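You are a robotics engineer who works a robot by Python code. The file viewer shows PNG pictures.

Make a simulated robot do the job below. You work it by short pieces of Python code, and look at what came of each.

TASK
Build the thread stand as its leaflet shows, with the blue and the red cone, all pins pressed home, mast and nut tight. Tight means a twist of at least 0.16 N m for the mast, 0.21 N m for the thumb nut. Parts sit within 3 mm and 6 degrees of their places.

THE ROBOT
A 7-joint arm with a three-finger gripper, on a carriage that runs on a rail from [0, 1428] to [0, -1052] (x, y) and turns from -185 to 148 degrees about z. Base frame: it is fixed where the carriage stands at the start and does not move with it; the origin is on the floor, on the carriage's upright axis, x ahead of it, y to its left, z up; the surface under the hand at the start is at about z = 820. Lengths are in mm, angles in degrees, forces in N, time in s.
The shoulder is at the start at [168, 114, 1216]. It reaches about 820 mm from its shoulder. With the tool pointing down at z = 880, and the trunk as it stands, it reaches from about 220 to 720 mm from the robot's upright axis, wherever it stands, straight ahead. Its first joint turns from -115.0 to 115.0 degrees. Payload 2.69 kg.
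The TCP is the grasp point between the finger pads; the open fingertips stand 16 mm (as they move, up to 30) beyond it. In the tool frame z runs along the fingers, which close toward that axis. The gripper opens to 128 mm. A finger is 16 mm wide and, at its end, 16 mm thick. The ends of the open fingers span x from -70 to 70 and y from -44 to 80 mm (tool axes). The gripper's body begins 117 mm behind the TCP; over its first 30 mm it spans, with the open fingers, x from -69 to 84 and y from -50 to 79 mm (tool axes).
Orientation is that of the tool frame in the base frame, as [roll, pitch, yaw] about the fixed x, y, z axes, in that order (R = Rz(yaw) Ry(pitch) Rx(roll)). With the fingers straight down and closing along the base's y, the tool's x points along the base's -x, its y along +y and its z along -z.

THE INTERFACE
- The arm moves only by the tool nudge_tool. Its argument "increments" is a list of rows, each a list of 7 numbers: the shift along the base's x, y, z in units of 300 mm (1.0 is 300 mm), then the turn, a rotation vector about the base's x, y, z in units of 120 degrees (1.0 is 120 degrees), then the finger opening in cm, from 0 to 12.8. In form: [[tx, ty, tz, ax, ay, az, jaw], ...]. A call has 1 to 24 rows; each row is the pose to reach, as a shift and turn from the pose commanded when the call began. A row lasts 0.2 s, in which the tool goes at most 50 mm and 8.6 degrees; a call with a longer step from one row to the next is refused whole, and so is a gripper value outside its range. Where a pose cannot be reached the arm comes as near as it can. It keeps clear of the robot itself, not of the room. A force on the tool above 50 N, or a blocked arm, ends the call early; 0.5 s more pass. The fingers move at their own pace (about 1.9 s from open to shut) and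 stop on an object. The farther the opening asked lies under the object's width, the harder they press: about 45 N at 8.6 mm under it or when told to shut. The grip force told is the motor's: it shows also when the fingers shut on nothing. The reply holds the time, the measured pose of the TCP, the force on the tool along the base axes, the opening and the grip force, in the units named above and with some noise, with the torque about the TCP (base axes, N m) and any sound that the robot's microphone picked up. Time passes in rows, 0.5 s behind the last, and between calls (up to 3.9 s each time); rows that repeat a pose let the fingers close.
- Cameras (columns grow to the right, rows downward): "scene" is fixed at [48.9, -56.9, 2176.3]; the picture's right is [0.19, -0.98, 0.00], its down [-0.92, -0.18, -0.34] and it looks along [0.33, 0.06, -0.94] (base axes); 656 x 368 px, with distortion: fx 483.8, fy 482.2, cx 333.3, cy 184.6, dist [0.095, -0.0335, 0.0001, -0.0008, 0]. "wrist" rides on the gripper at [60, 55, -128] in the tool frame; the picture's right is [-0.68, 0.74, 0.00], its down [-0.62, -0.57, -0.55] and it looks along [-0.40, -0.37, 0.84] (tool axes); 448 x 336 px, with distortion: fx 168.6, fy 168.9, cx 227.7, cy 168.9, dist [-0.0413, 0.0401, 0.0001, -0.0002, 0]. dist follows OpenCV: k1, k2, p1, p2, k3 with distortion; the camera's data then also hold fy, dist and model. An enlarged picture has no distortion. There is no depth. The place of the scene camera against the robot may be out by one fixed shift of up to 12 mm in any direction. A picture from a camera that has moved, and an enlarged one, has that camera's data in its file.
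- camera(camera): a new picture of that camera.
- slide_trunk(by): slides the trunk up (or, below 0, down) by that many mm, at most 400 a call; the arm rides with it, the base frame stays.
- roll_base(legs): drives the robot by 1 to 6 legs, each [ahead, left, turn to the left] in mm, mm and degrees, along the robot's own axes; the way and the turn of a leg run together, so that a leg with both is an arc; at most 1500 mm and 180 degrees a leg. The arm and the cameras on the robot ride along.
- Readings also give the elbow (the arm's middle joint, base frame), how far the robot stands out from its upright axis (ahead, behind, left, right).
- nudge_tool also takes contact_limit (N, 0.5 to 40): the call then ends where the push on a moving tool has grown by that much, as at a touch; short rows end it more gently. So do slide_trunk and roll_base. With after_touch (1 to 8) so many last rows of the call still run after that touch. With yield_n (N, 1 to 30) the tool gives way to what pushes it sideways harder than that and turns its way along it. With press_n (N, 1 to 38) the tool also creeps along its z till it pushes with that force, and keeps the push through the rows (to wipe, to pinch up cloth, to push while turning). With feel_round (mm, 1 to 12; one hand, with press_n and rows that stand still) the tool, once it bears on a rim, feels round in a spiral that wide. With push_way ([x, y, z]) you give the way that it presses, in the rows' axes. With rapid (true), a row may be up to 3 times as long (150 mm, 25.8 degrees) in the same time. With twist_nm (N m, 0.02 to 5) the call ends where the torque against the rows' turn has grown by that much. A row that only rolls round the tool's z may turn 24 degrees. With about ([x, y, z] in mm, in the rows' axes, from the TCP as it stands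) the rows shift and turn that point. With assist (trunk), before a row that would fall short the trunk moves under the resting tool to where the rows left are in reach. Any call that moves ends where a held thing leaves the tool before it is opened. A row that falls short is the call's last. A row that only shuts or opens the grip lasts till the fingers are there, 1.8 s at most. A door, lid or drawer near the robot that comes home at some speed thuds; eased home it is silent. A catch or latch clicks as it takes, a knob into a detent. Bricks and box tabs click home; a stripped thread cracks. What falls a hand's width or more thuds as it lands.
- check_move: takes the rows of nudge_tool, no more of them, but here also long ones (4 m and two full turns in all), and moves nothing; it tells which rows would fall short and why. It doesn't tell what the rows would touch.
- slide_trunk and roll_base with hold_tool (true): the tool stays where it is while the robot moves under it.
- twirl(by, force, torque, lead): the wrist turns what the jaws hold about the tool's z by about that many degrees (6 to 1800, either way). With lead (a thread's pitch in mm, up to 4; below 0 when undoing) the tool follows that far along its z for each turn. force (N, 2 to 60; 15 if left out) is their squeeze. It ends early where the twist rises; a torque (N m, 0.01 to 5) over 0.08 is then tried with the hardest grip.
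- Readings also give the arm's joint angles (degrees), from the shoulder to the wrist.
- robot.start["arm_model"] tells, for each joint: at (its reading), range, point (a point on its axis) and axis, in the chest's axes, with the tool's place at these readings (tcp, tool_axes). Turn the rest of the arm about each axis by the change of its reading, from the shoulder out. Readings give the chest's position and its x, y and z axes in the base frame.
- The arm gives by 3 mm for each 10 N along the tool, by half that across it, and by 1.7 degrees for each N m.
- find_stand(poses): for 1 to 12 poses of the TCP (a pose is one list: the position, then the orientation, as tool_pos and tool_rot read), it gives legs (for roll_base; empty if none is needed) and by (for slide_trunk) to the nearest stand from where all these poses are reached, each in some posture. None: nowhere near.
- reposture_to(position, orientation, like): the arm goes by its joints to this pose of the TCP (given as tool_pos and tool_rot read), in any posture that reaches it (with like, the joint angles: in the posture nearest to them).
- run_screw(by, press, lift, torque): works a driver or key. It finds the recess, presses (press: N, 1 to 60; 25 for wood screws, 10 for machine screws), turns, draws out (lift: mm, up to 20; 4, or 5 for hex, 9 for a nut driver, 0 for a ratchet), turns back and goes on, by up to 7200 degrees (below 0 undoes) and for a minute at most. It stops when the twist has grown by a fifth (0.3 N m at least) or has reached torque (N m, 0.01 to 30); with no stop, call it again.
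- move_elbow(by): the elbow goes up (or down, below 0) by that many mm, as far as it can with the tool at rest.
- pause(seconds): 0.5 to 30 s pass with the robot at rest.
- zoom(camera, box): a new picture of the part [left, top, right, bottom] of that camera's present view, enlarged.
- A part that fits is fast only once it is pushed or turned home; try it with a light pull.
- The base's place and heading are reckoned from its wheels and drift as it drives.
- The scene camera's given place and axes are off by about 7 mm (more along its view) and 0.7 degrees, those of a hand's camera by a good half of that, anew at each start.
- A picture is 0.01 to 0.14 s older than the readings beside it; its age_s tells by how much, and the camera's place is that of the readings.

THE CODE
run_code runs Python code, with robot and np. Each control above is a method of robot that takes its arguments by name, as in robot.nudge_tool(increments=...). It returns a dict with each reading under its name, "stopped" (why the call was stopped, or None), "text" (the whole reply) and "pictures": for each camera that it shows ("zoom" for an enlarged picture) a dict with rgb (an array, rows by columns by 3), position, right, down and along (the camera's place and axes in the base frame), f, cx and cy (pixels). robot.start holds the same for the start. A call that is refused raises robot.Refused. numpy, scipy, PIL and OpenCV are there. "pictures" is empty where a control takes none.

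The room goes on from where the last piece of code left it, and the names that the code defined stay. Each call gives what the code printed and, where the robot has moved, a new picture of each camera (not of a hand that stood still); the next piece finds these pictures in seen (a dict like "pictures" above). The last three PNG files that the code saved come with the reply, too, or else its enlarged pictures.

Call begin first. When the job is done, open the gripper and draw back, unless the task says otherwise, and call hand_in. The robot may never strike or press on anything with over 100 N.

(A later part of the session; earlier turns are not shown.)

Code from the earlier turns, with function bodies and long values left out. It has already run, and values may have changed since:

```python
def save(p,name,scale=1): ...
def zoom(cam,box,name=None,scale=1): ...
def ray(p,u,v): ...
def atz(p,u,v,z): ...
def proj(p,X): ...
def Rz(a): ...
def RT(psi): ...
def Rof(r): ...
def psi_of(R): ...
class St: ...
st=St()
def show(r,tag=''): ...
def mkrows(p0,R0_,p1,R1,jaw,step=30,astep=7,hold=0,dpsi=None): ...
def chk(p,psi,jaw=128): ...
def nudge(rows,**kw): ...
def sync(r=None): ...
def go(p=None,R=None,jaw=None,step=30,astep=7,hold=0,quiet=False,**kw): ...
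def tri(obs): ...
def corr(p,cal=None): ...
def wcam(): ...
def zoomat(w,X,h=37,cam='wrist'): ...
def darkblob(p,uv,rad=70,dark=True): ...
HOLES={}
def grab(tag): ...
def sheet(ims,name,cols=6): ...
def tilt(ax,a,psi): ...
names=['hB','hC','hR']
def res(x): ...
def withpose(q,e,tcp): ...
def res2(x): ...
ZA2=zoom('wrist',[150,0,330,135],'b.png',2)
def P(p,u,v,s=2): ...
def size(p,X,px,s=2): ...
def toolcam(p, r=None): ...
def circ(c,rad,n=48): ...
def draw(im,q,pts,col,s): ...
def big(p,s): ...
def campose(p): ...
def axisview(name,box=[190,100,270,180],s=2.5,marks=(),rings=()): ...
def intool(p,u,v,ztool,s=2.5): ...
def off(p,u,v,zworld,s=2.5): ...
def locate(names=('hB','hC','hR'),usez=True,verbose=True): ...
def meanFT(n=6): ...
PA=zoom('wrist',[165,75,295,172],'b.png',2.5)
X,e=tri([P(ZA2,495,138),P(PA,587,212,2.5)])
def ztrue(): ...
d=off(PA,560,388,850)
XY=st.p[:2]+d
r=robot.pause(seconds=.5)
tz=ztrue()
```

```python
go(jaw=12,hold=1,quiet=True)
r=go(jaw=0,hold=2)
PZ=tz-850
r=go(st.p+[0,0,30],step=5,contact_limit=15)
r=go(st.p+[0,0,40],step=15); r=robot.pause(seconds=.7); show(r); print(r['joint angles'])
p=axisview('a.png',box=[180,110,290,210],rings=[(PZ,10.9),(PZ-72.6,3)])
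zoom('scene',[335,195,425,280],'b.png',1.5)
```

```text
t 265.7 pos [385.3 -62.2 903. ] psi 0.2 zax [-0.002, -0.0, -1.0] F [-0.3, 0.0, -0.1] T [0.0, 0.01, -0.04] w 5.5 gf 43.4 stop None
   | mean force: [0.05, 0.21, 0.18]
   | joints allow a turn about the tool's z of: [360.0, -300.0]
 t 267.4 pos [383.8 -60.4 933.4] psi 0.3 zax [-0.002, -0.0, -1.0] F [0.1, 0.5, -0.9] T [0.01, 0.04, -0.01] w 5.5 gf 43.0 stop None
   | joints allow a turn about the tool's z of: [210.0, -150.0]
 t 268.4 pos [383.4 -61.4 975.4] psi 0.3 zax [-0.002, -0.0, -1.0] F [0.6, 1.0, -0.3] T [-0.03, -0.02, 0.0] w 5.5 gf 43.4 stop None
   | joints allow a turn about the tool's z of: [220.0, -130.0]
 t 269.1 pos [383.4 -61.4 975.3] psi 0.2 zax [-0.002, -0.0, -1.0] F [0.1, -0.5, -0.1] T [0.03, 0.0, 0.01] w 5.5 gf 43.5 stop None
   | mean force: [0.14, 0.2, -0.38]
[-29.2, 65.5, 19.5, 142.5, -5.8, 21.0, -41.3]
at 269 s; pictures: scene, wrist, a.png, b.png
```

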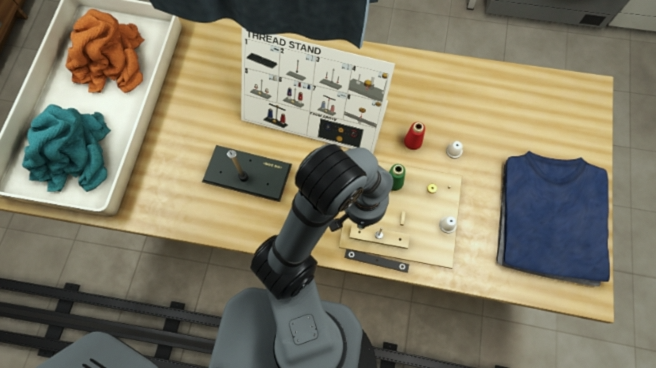

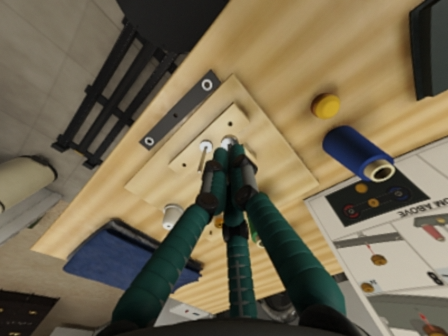

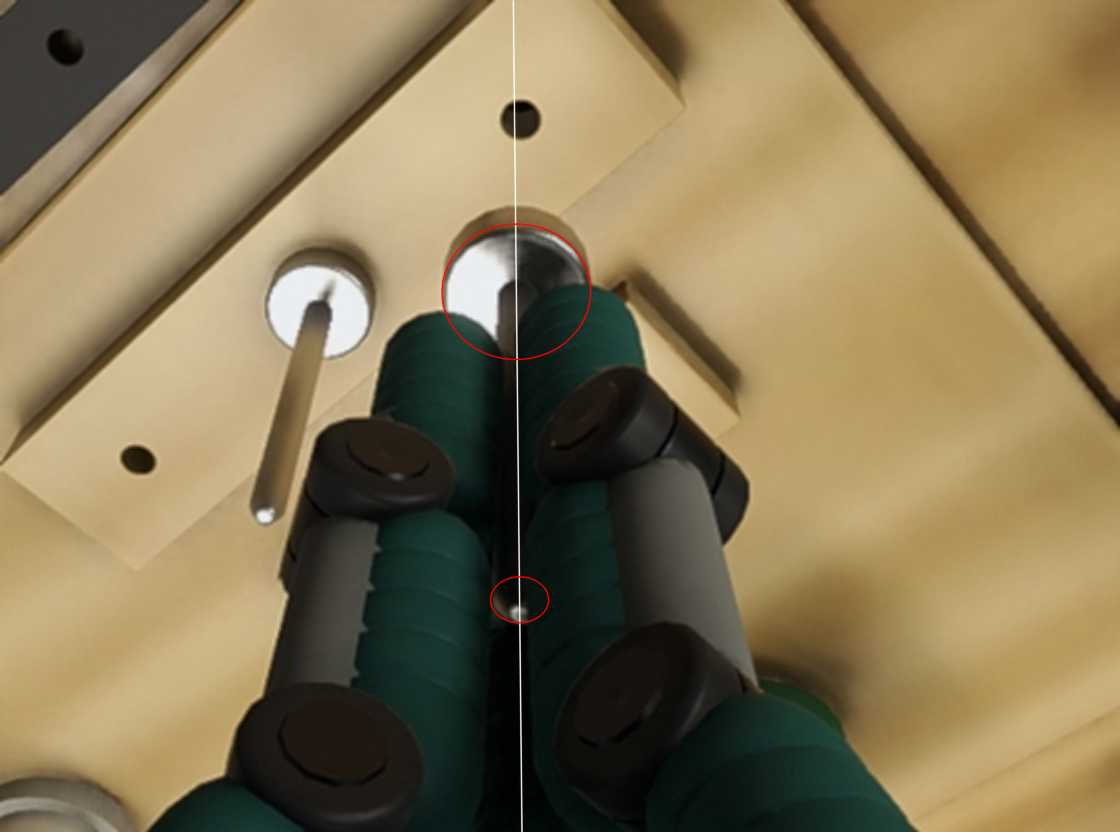

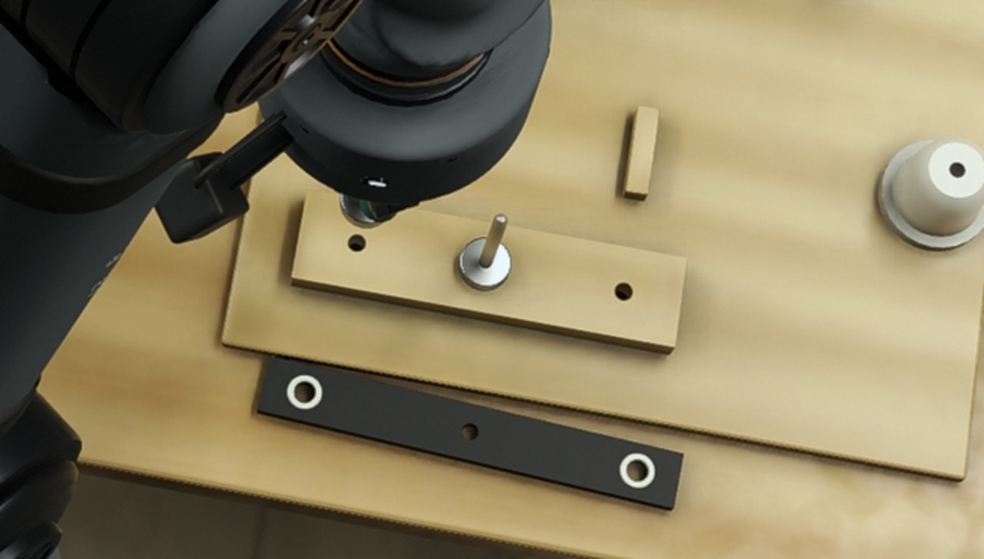

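```python
go([420,-50,1130],step=30,quiet=True)
hR=HOLES['hR']
go([hR[0]-1.5,hR[1],1130],R=-4,step=35,quiet=True)
r=go([hR[0]-1.5,hR[1],960],step=20,contact_limit=3); r=robot.pause(seconds=.5); st.r=r; print(r['joint angles'])
ZOFF=ztrue()-st.p[2]; print(ZOFF)
w=wcam()
for n in names: print(n,proj(corr(w),HOLES[n]))
p=axisview('a.png',box=[160,80,300,185],rings=[(PZ,10.9),(st.p[2]+ZOFF-840,3)])
```

```text
t 281.1 pos [489.8 369.5 961.7] psi -4.1 zax [0.0, 0.0, -1.0] F [0.4, -0.8, 0.2] T [0.01, -0.01, 0.01] w 5.4 gf 44.2 stop None
   | joints allow a turn about the tool's z of: [160.0, -200.0]
[-67.2, 35.9, 47.9, 85.1, -14.4, 54.7, 20.8]
0.8711308399998643
hB [172.63 175.46]
hC [221.69 173.13]
hR [229.7  124.95]
at 282 s; pictures: scene, wrist, a.png
```

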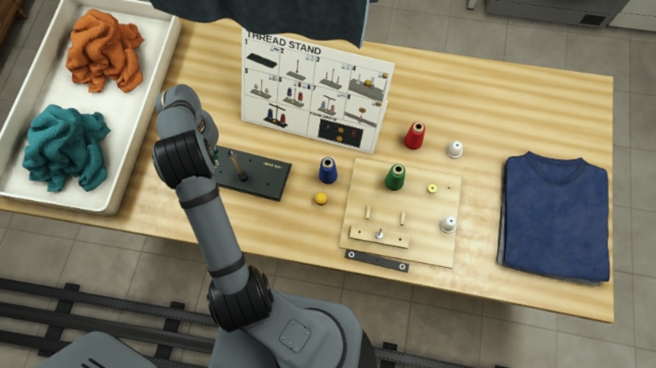

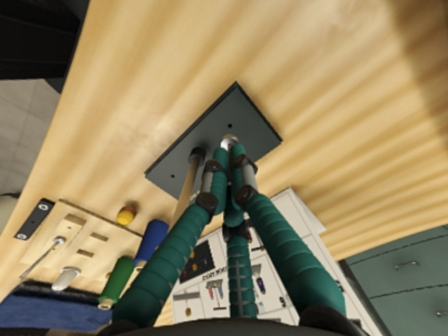

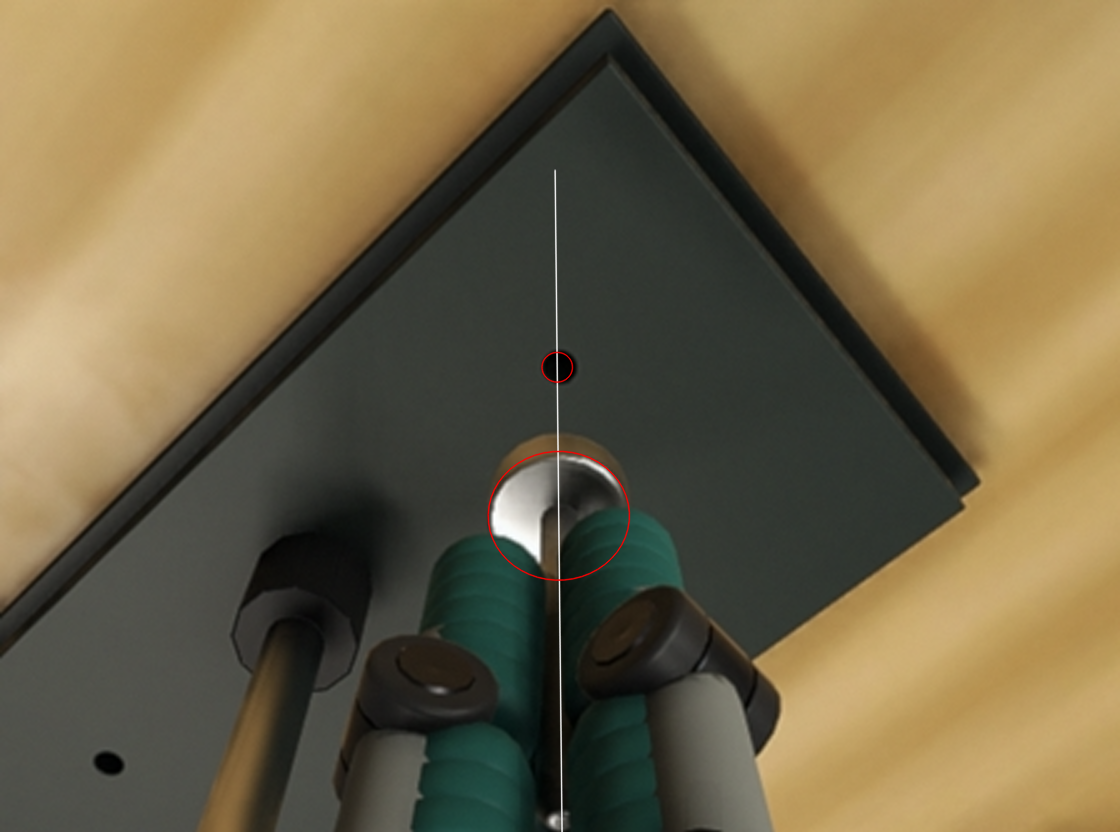

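```python
go([st.p[0],st.p[1],930],step=10,contact_limit=3,quiet=True); robot.pause(seconds=.5)
Pt,Rt=locate(('hB','hR'))
tip=Pt+Rt@[0,0,PZ+18]; d=hR[:2]-tip[:2]; print(d)
XY=st.p[:2]+d; ZOFF=Pt[2]-st.p[2]
p=axisview('a.png',box=[190,100,270,160],rings=[(PZ,10.9),(Pt[2]-840,3)])
go([*XY,920],step=4,contact_limit=3)
r=go([*XY,898],step=1,contact_limit=4)
r=robot.pause(seconds=.7); show(r)
Pt,Rt=locate(('hB',)); print('collar top',Pt[2]-PZ)
p=axisview('b.png',box=[190,110,270,170],rings=[(PZ,10.9)])
```

```text
TCP [491.74 368.13 929.87] minus cmd [ 1.69 -1.22 -0.13] rot [ 0.23 -0.02 -0.23] res [-0.03 -0.65  0.04  0.54  1.51 -0.11 -1.5  -1.43]
[-0.22  0.94]
 t 284.7 pos [490.9 370.3 920.9] psi -4.1 zax [0.002, -0.0, -1.0] F [-0.3, 0.2, -1.7] T [0.01, 0.0, -0.03] w 5.4 gf 43.2 stop None
   | joints allow a turn about the tool's z of: [160.0, -210.0]
STOP t 290.0 pos [490.5 369.8 899.1] psi -4.1 zax [0.002, -0.002, -1.0] F [0.6, -2.0, -1.9] T [0.0, 0.01, 0.01] w 5.4 gf 43.7 stop stopped in row 22: the force on the tool changed by as much as was asked; the commanded pose now lies on the row's line, as far along as the tool got
   | joints allow a turn about the tool's z of: [160.0, -210.0]
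   | heard: snap
   | stopped in row 22: the force on the tool changed by as much as was asked; the commanded pose now lies on the row's line, as far along as the tool got
 t 290.7 pos [490.5 369.8 899.1] psi -4.1 zax [0.001, -0.004, -1.0] F [1.7, -3.0, -2.2] T [-0.02, -0.03, 0.02] w 5.4 gf 43.0 stop None
   | mean force: [1.57, -2.18, -2.17]
TCP [491.69 369.38 898.97] minus cmd [ 1.19 -0.42 -0.13] rot [-0.  0.  0.] res [-0.  0. -0.  0.  0.  0.]
collar top 846.0934102314604
at 291 s; pictures: scene, wrist, a.png, b.png
```

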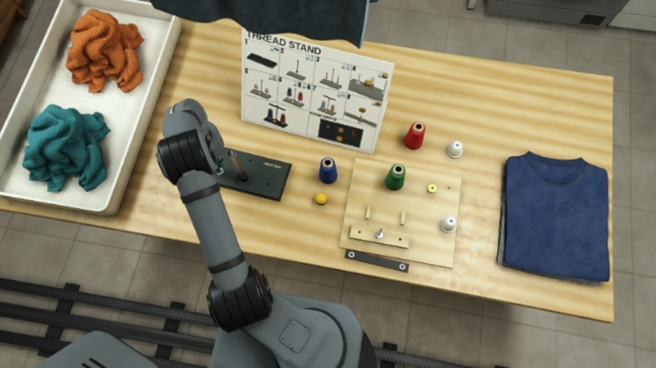

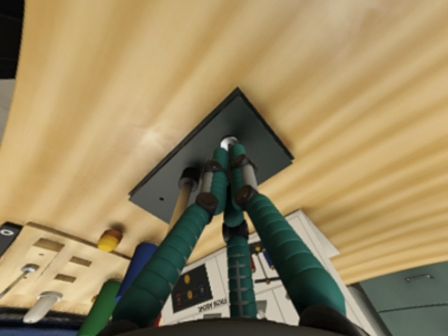

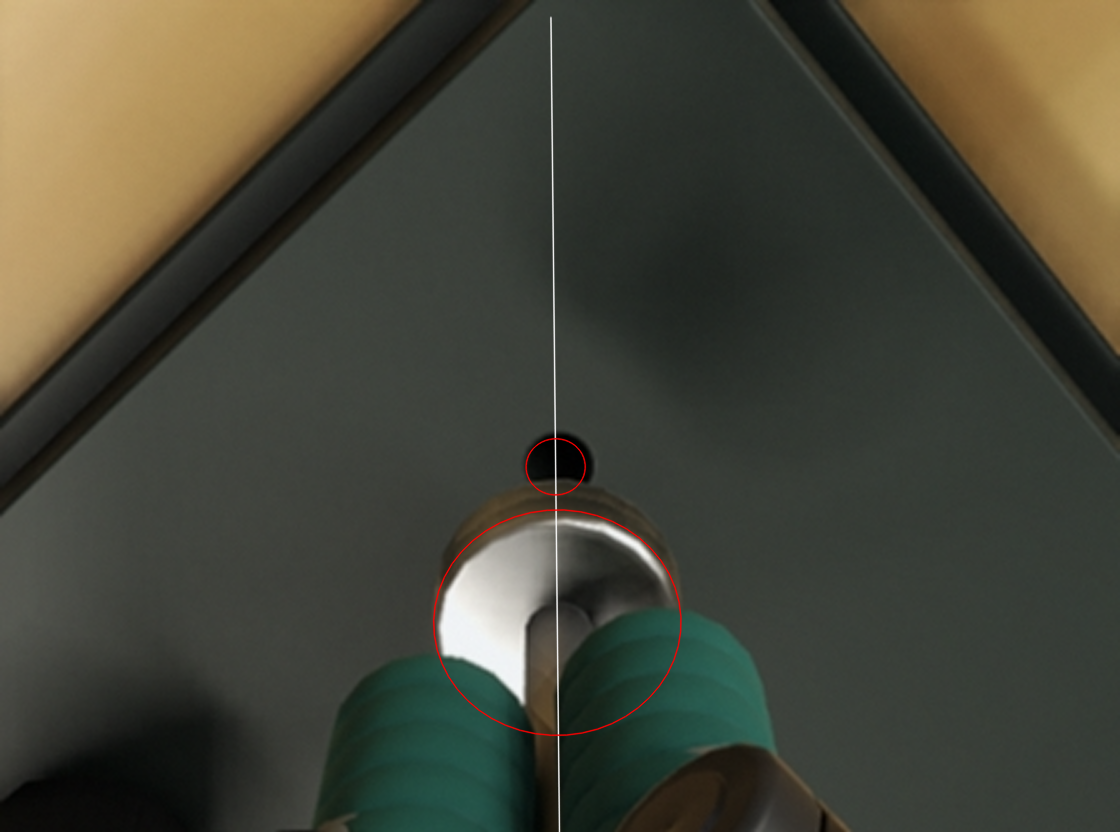

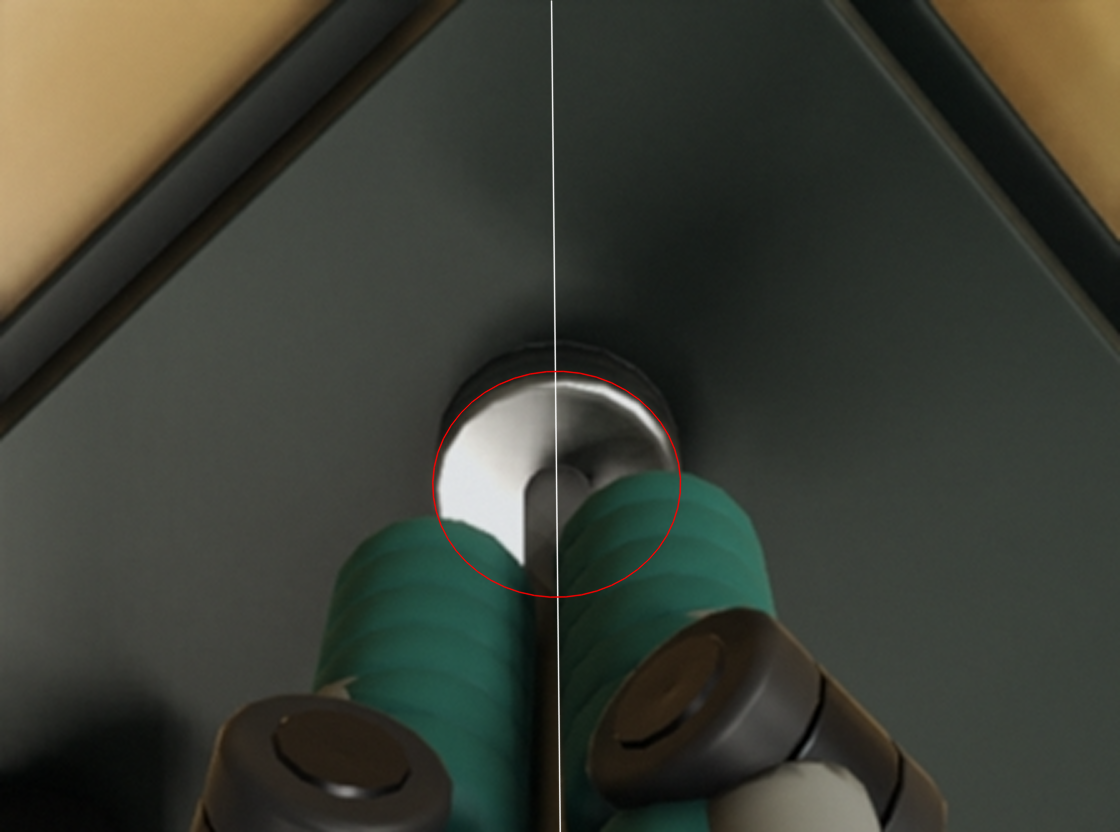

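```python
z0=st.p[2]
r=nudge([[0,0,0,0,0,0,0]]*10,press_n=15); show(r); sync()
p=axisview('a.png',box=[190,110,270,170],rings=[(PZ,10.9)])
r=go([st.p[0],st.p[1],z0],step=1,hold=3)
r=go([st.p[0],st.p[1],z0+5],step=0.5,contact_limit=4); r=robot.pause(seconds=.6); show(r)
```

```text
t 292.9 pos [490.5 369.7 899. ] psi -4.1 zax [0.005, 0.001, -1.0] F [-0.7, -3.6, 13.9] T [-0.03, 0.04, 0.03] w 5.4 gf 43.6 stop None
   | mean force: [-0.29, -3.41, 13.93]
   | joints allow a turn about the tool's z of: [160.0, -210.0]
 t 293.7 pos [490.5 369.7 899. ] psi -4.1 zax [0.005, 0.001, -1.0] F [0.4, -3.7, 14.8] T [-0.07, 0.06, 0.03] w 5.4 gf 43.9 stop None
   | mean force: [-0.27, -4.33, 14.92]
   | joints allow a turn about the tool's z of: [160.0, -210.0]
 t 295.9 pos [490.5 369.8 899. ] psi -4.1 zax [0.003, -0.0, -1.0] F [0.4, -2.9, 2.9] T [-0.02, 0.05, 0.01] w 5.4 gf 44.3 stop None
   | joints allow a turn about the tool's z of: [160.0, -210.0]
 t 296.5 pos [490.5 369.8 899. ] psi -4.1 zax [0.003, -0.0, -1.0] F [1.2, -3.6, 2.1] T [-0.04, -0.06, 0.02] w 5.4 gf 43.3 stop None
   | mean force: [0.28, -3.5, 2.17]
at 297 s; pictures: scene, wrist, a.png
```

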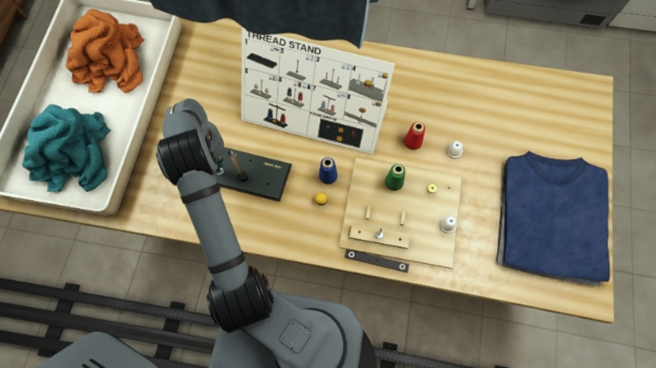

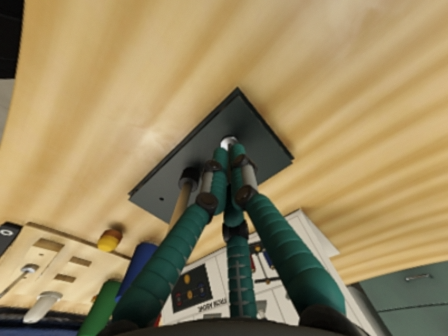

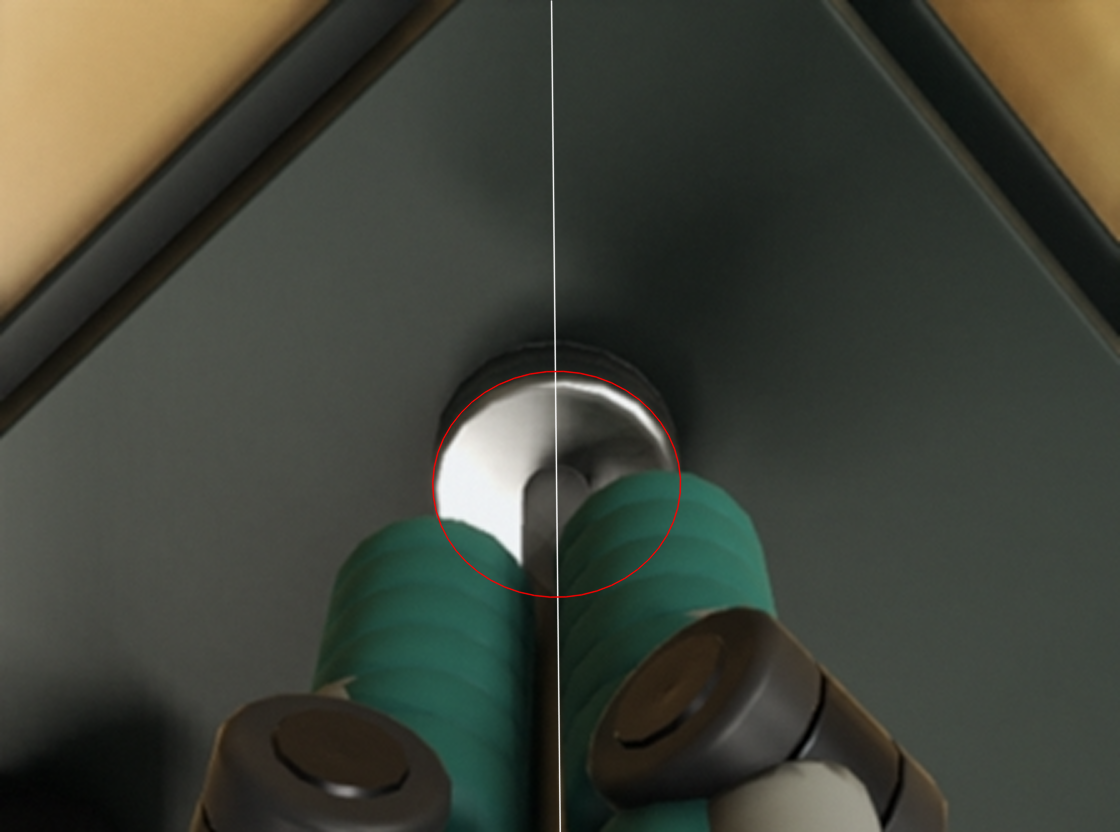

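```python
r=go(st.p+[0,0,2.0],step=0.5,hold=3)
r=go(st.p+[0,0,-1.2],step=0.6,hold=2)
r=go(jaw=30,hold=3); sync()
p=axisview('a.png',box=[180,110,290,210],rings=[(PZ,10.9),(PZ-72.6,3)])
go([st.p[0],st.p[1],1130],step=20,contact_limit=4)
go([420,-100,1130],R=0,step=35,quiet=True)
go([385.3,-116.8,965],R=0,step=25); r=robot.pause(seconds=.5); st.r=r; print(r['joint angles'])
tz=ztrue(); print(tz); ZOFF=tz-st.p[2]
PB=axisview('b.png',box=[180,100,280,175],rings=[(tz-850.5,10.9),(tz-923,3)])
```

```text
t 298.0 pos [490.5 369.8 899. ] psi -4.1 zax [0.001, -0.004, -1.0] F [0.9, -2.0, 0.0] T [-0.03, 0.01, -0.02] w 5.4 gf 43.6 stop None
   | mean force: [0.88, -3.34, -0.53]
   | joints allow a turn about the tool's z of: [160.0, -210.0]
 t 298.9 pos [490.5 369.8 899. ] psi -4.1 zax [0.001, -0.004, -1.0] F [0.5, -2.7, 1.8] T [-0.05, 0.02, 0.05] w 5.4 gf 43.5 stop None
   | mean force: [0.57, -3.13, 1.49]
   | joints allow a turn about the tool's z of: [160.0, -210.0]
 t 300.3 pos [490.7 371.1 897.8] psi -4.2 zax [0.0, 0.005, -1.0] F [-0.7, -0.1, 0.7] T [-0.02, -0.01, 0.0] w 30.0 gf 0.3 stop None
   | mean force: [0.25, -0.33, 0.32]
   | joints allow a turn about the tool's z of: [160.0, -210.0]
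 t 310.0 pos [ 487.3  369.6 1130.5] psi -4.2 zax [0.0, 0.005, -1.0] F [0.7, -0.2, 0.2] T [-0.02, 0.04, 0.01] w 30.0 gf 0.0 stop None
   | joints allow a turn about the tool's z of: [200.0, -190.0]
 t 315.2 pos [ 385.5 -116.2  965.5] psi 0.4 zax [-0.002, -0.005, -1.0] F [-0.7, 0.9, -0.2] T [0.02, -0.01, -0.03] w 30.0 gf 0.1 stop None
   | joints allow a turn about the tool's z of: [220.0, -130.0]
[-24.0, 68.4, 24.2, 137.9, -6.4, 20.5, -48.9]
963.873115955
at 316 s; pictures: scene, wrist, a.png, b.png
```

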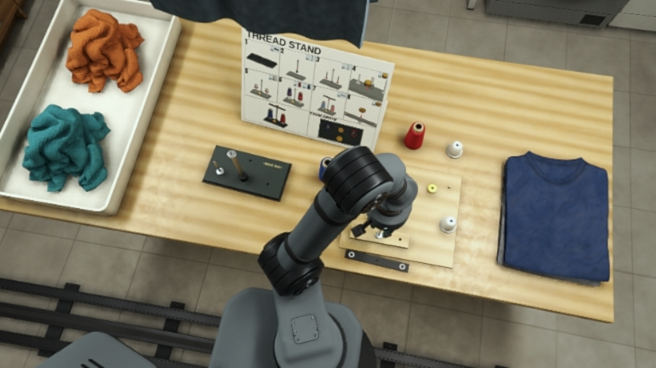

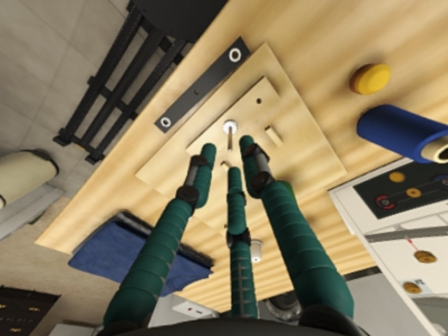

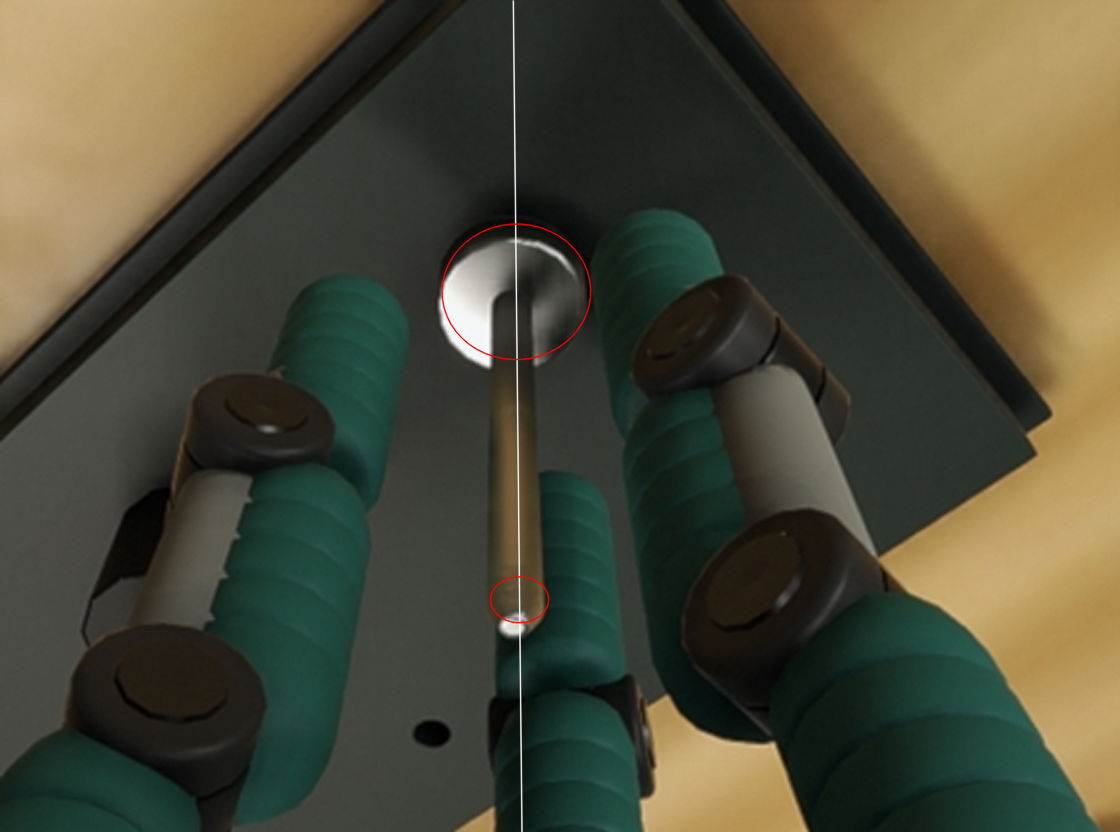

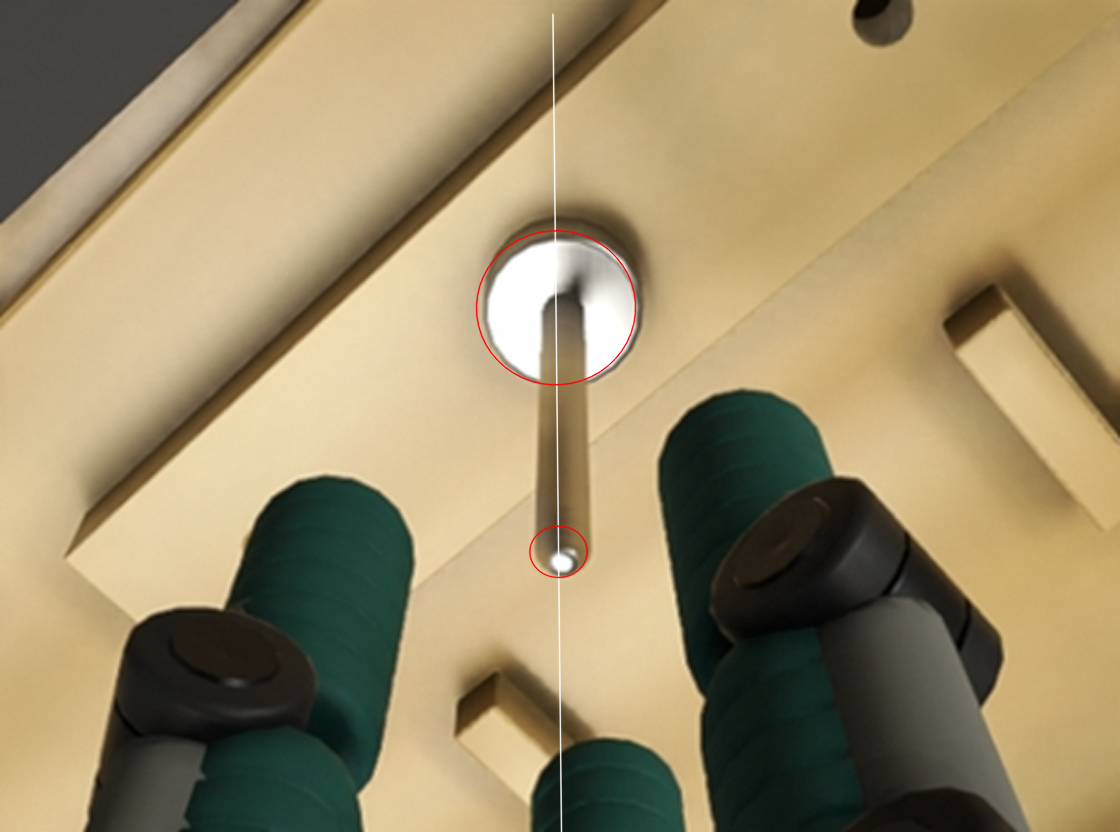

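```python
d=off(PB,563,311,850.5); print(d)
XY=st.p[:2]+d
st.R=Rof(st.r)
r=go([*XY,903.5-ZOFF],R=0,step=15,contact_limit=3); r=robot.pause(seconds=.5); st.r=r
tz=ztrue(); print(tz); PZ=tz-850.5
p=axisview('a.png',box=[180,110,290,210],rings=[(PZ,10.9),(PZ-72.6,3)])
go(jaw=12,hold=1,quiet=True)
r=go(jaw=0,hold=2)
r=go(st.p+[0,0,30],step=5,contact_limit=15)
r=go(st.p+[0,0,40],step=15); r=robot.pause(seconds=.7); show(r)
p=axisview('b.png',box=[180,110,290,210],rings=[(PZ,10.9),(PZ-72.6,3)])
```

```text
[0.89 0.6 ]
 t 318.5 pos [ 385.4 -115.8  904.3] psi -0.0 zax [-0.005, 0.002, -1.0] F [1.2, -1.1, -0.3] T [-0.01, -0.02, -0.03] w 30.0 gf 0.3 stop None
   | joints allow a turn about the tool's z of: [220.0, -290.0]
903.205760235
 t 321.4 pos [ 385.  -115.8  904.2] psi 0.0 zax [0.002, 0.003, -1.0] F [0.0, -0.2, -0.3] T [-0.03, -0.01, -0.01] w 5.4 gf 44.1 stop None
   | mean force: [0.05, 0.21, 0.1]
   | joints allow a turn about the tool's z of: [220.0, -290.0]
 t 323.0 pos [ 386.1 -116.1  935.3] psi 0.0 zax [0.002, 0.003, -1.0] F [0.9, 0.2, -0.5] T [0.02, 0.02, 0.02] w 5.4 gf 43.9 stop None
   | joints allow a turn about the tool's z of: [220.0, -130.0]
 t 324.1 pos [ 384.5 -115.   975.8] psi 0.0 zax [0.002, 0.003, -1.0] F [-0.2, 0.2, -1.0] T [-0.01, -0.02, -0.02] w 5.4 gf 43.0 stop None
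   | joints allow a turn about the tool's z of: [220.0, -130.0]
 t 324.8 pos [ 384.9 -115.2  976.1] psi 0.0 zax [0.002, 0.003, -1.0] F [-0.9, 0.2, -0.4] T [-0.01, -0.02, 0.02] w 5.4 gf 43.6 stop None
   | mean force: [-0.2, -0.05, -0.29]
at 325 s; pictures: scene, wrist, a.png, b.png
```

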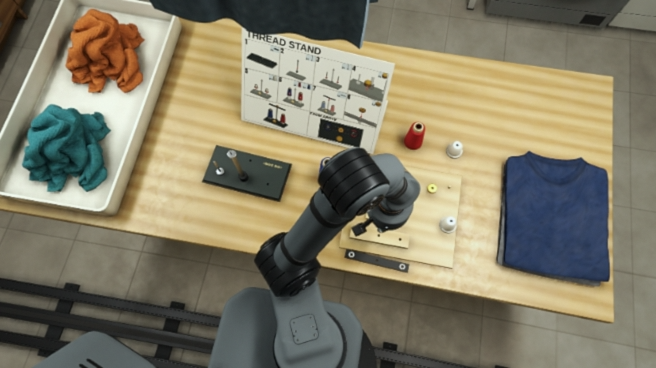

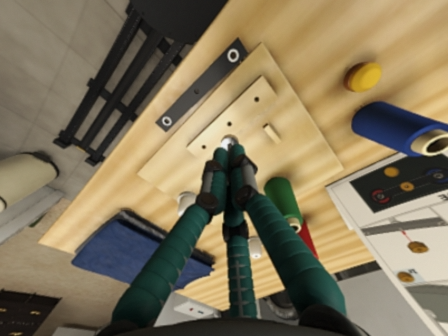

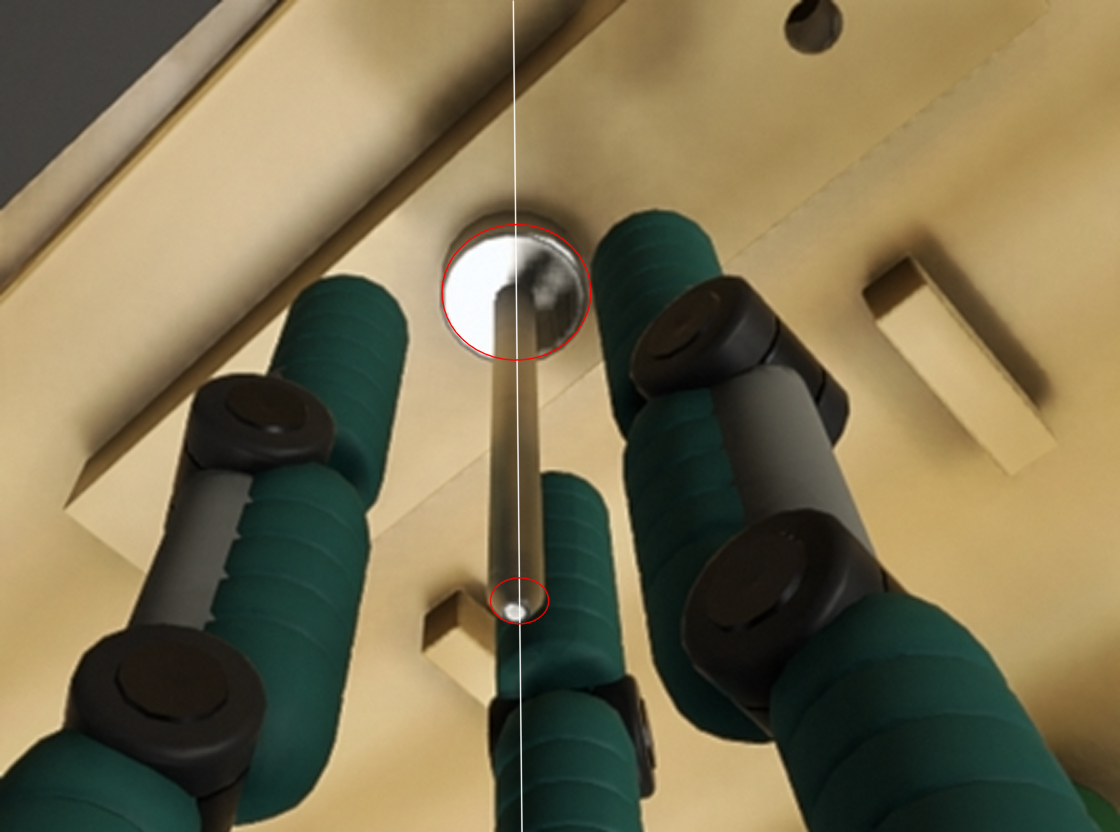

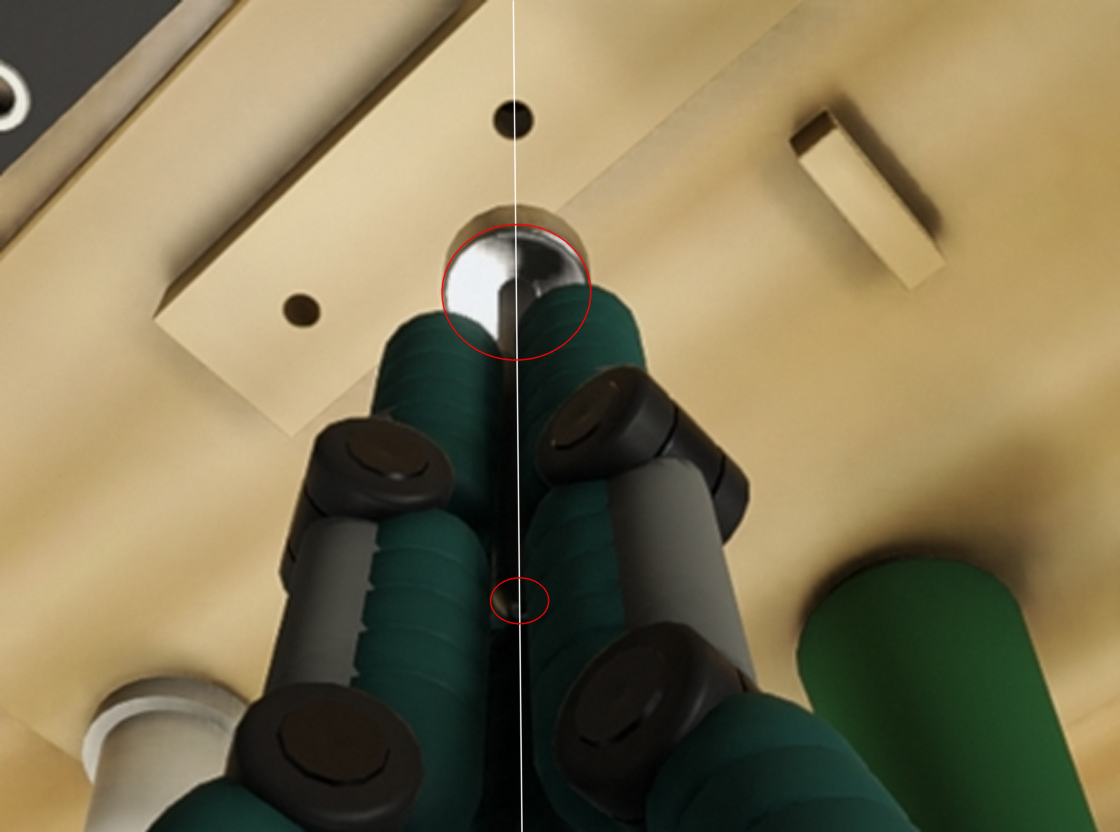

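```python
go([420,-100,1100],step=30,quiet=True)
hB=HOLES['hB']
go([hB[0]-1.5,hB[1],1100],R=56,step=35,quiet=True)
r=go([hB[0]-1.5,hB[1],940],step=20,contact_limit=3); r=robot.pause(seconds=.5); st.r=r; print(r['joint angles'])
ZOFF=ztrue()-st.p[2]; print(ZOFF)
p=axisview('a.png',box=[170,90,300,187],rings=[(PZ,10.9),(st.p[2]+ZOFF-840,3)])
Pt,Rt=locate(('hB',))
```

```text
t 335.6 pos [478.9 225.3 941.5] psi 55.9 zax [-0.002, 0.003, -1.0] F [-0.3, -0.4, -0.9] T [0.01, 0.0, 0.0] w 5.4 gf 43.4 stop None
   | joints allow a turn about the tool's z of: [230.0, -140.0]
[-53.5, 36.8, 38.5, 115.4, -7.1, 30.3, -47.4]
0.5415084349999688
TCP [481.36 225.6  940.54] minus cmd [ 1.71 -0.53  0.54] rot [ 0. -0. -0.] res [ 0. -0.  0. -0. -0.  0.]
at 336 s; pictures: scene, wrist, a.png
```

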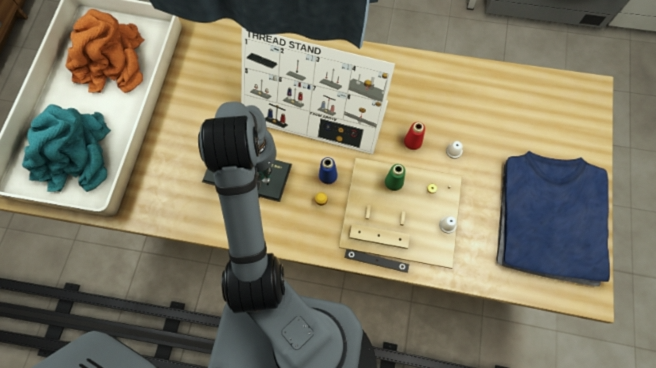

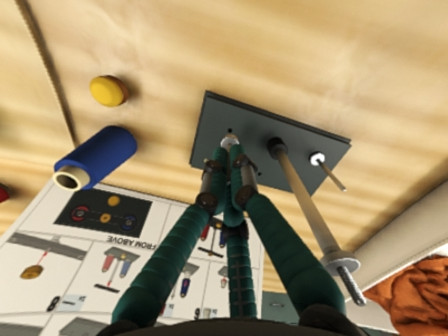

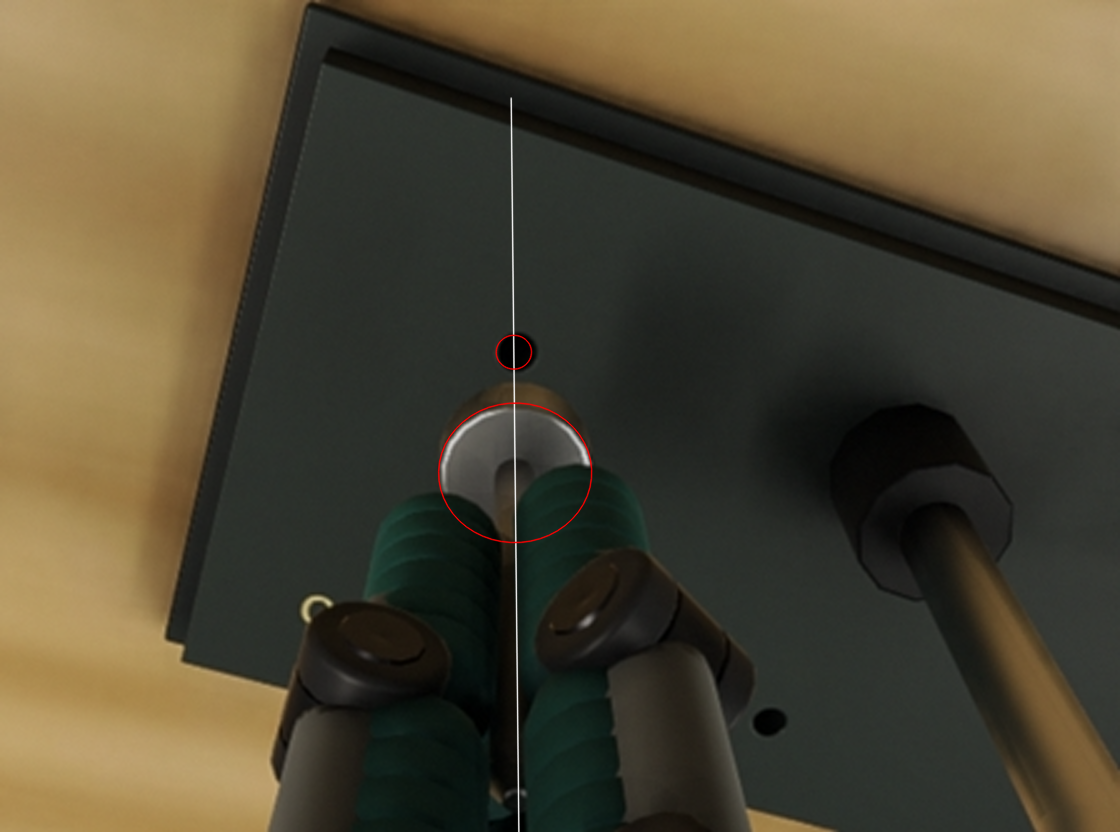

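```python
tip=Pt+Rt@[0,0,PZ+18]; d=hB[:2]-tip[:2]; print(d)
XY=st.p[:2]+d*0.7
go([*XY,919],step=4,contact_limit=3)
r=go([*XY,896],step=1,contact_limit=4)
r=robot.pause(seconds=.7); show(r)
p=axisview('a.png',box=[190,110,270,170],rings=[(PZ,10.9)])
```

```text
[-0.21  0.53]
 t 337.8 pos [479.5 226.  919.2] psi 55.8 zax [-0.003, 0.004, -1.0] F [0.8, -0.1, -0.6] T [-0.02, 0.01, -0.01] w 5.4 gf 43.1 stop None
   | joints allow a turn about the tool's z of: [230.0, -140.0]
STOP t 341.1 pos [478.9 226.1 908.8] psi 55.8 zax [-0.003, 0.004, -1.0] F [-0.3, -0.8, 0.4] T [0.0, 0.03, 0.03] w 5.4 gf 43.1 stop stopped in row 14: the force on the tool changed by as much as was asked; the commanded pose now lies on the row's line, as far along as the tool got
   | joints allow a turn about the tool's z of: [230.0, -140.0]
   | stopped in row 14: the force on the tool changed by as much as was asked; the commanded pose now lies on the row's line, as far along as the tool got
 t 341.8 pos [478.9 226.1 908.8] psi 55.8 zax [-0.002, 0.006, -1.0] F [0.4, -0.3, -0.3] T [0.05, 0.0, 0.0] w 5.4 gf 43.1 stop None
   | mean force: [0.19, 0.01, 0.4]
at 342 s; pictures: scene, wrist, a.png
```

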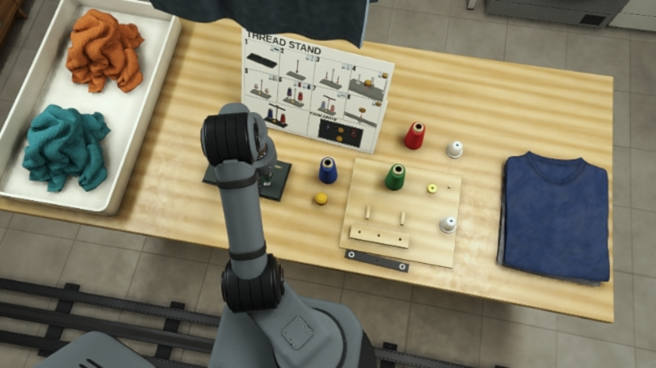

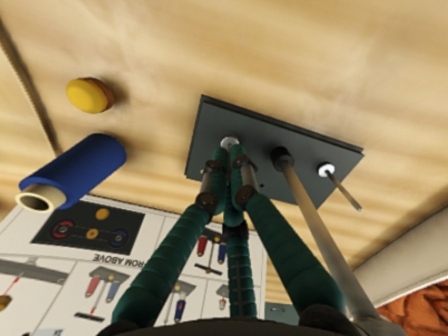

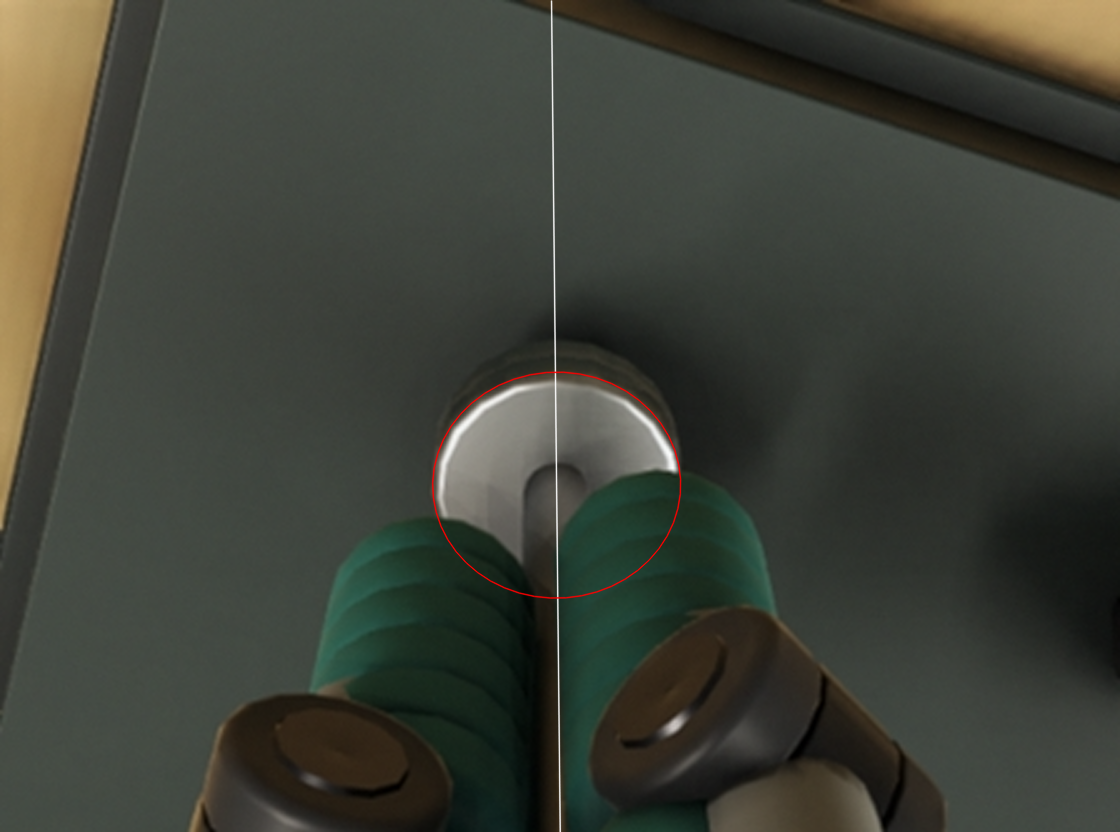

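```python
r=nudge([[0,0,0,0,0,0,0]]*4,press_n=14,feel_round=2.5); show(r); sync()
r=robot.pause(seconds=.7); show(r)
p=axisview('a.png',box=[190,110,270,170],rings=[(PZ,10.9)])
```

```text
t 346.8 pos [477.8 225.6 900.2] psi 55.9 zax [0.013, 0.01, -1.0] F [-0.6, -0.1, 1.3] T [-0.07, 0.13, 0.02] w 5.4 gf 43.6 stop stopped in row 4: it sank and bears again, or is held from two sides; the commanded pose is now the measured one
   | mean force: [0.49, 0.3, 7.03]
   | joints allow a turn about the tool's z of: [230.0, -140.0]
   | the tool went since the first touch: [-0.1, -0.6, -9.7]
   | heard: snap
   | stopped in row 4: it sank and bears again, or is held from two sides; the commanded pose is now the measured one
 t 347.4 pos [477.9 225.6 900.2] psi 55.9 zax [0.012, 0.009, -1.0] F [-0.4, -1.1, -0.6] T [-0.08, 0.11, 0.04] w 5.4 gf 43.7 stop None
   | mean force: [-0.95, 0.45, 0.0]
at 347 s; pictures: scene, wrist, a.png
```

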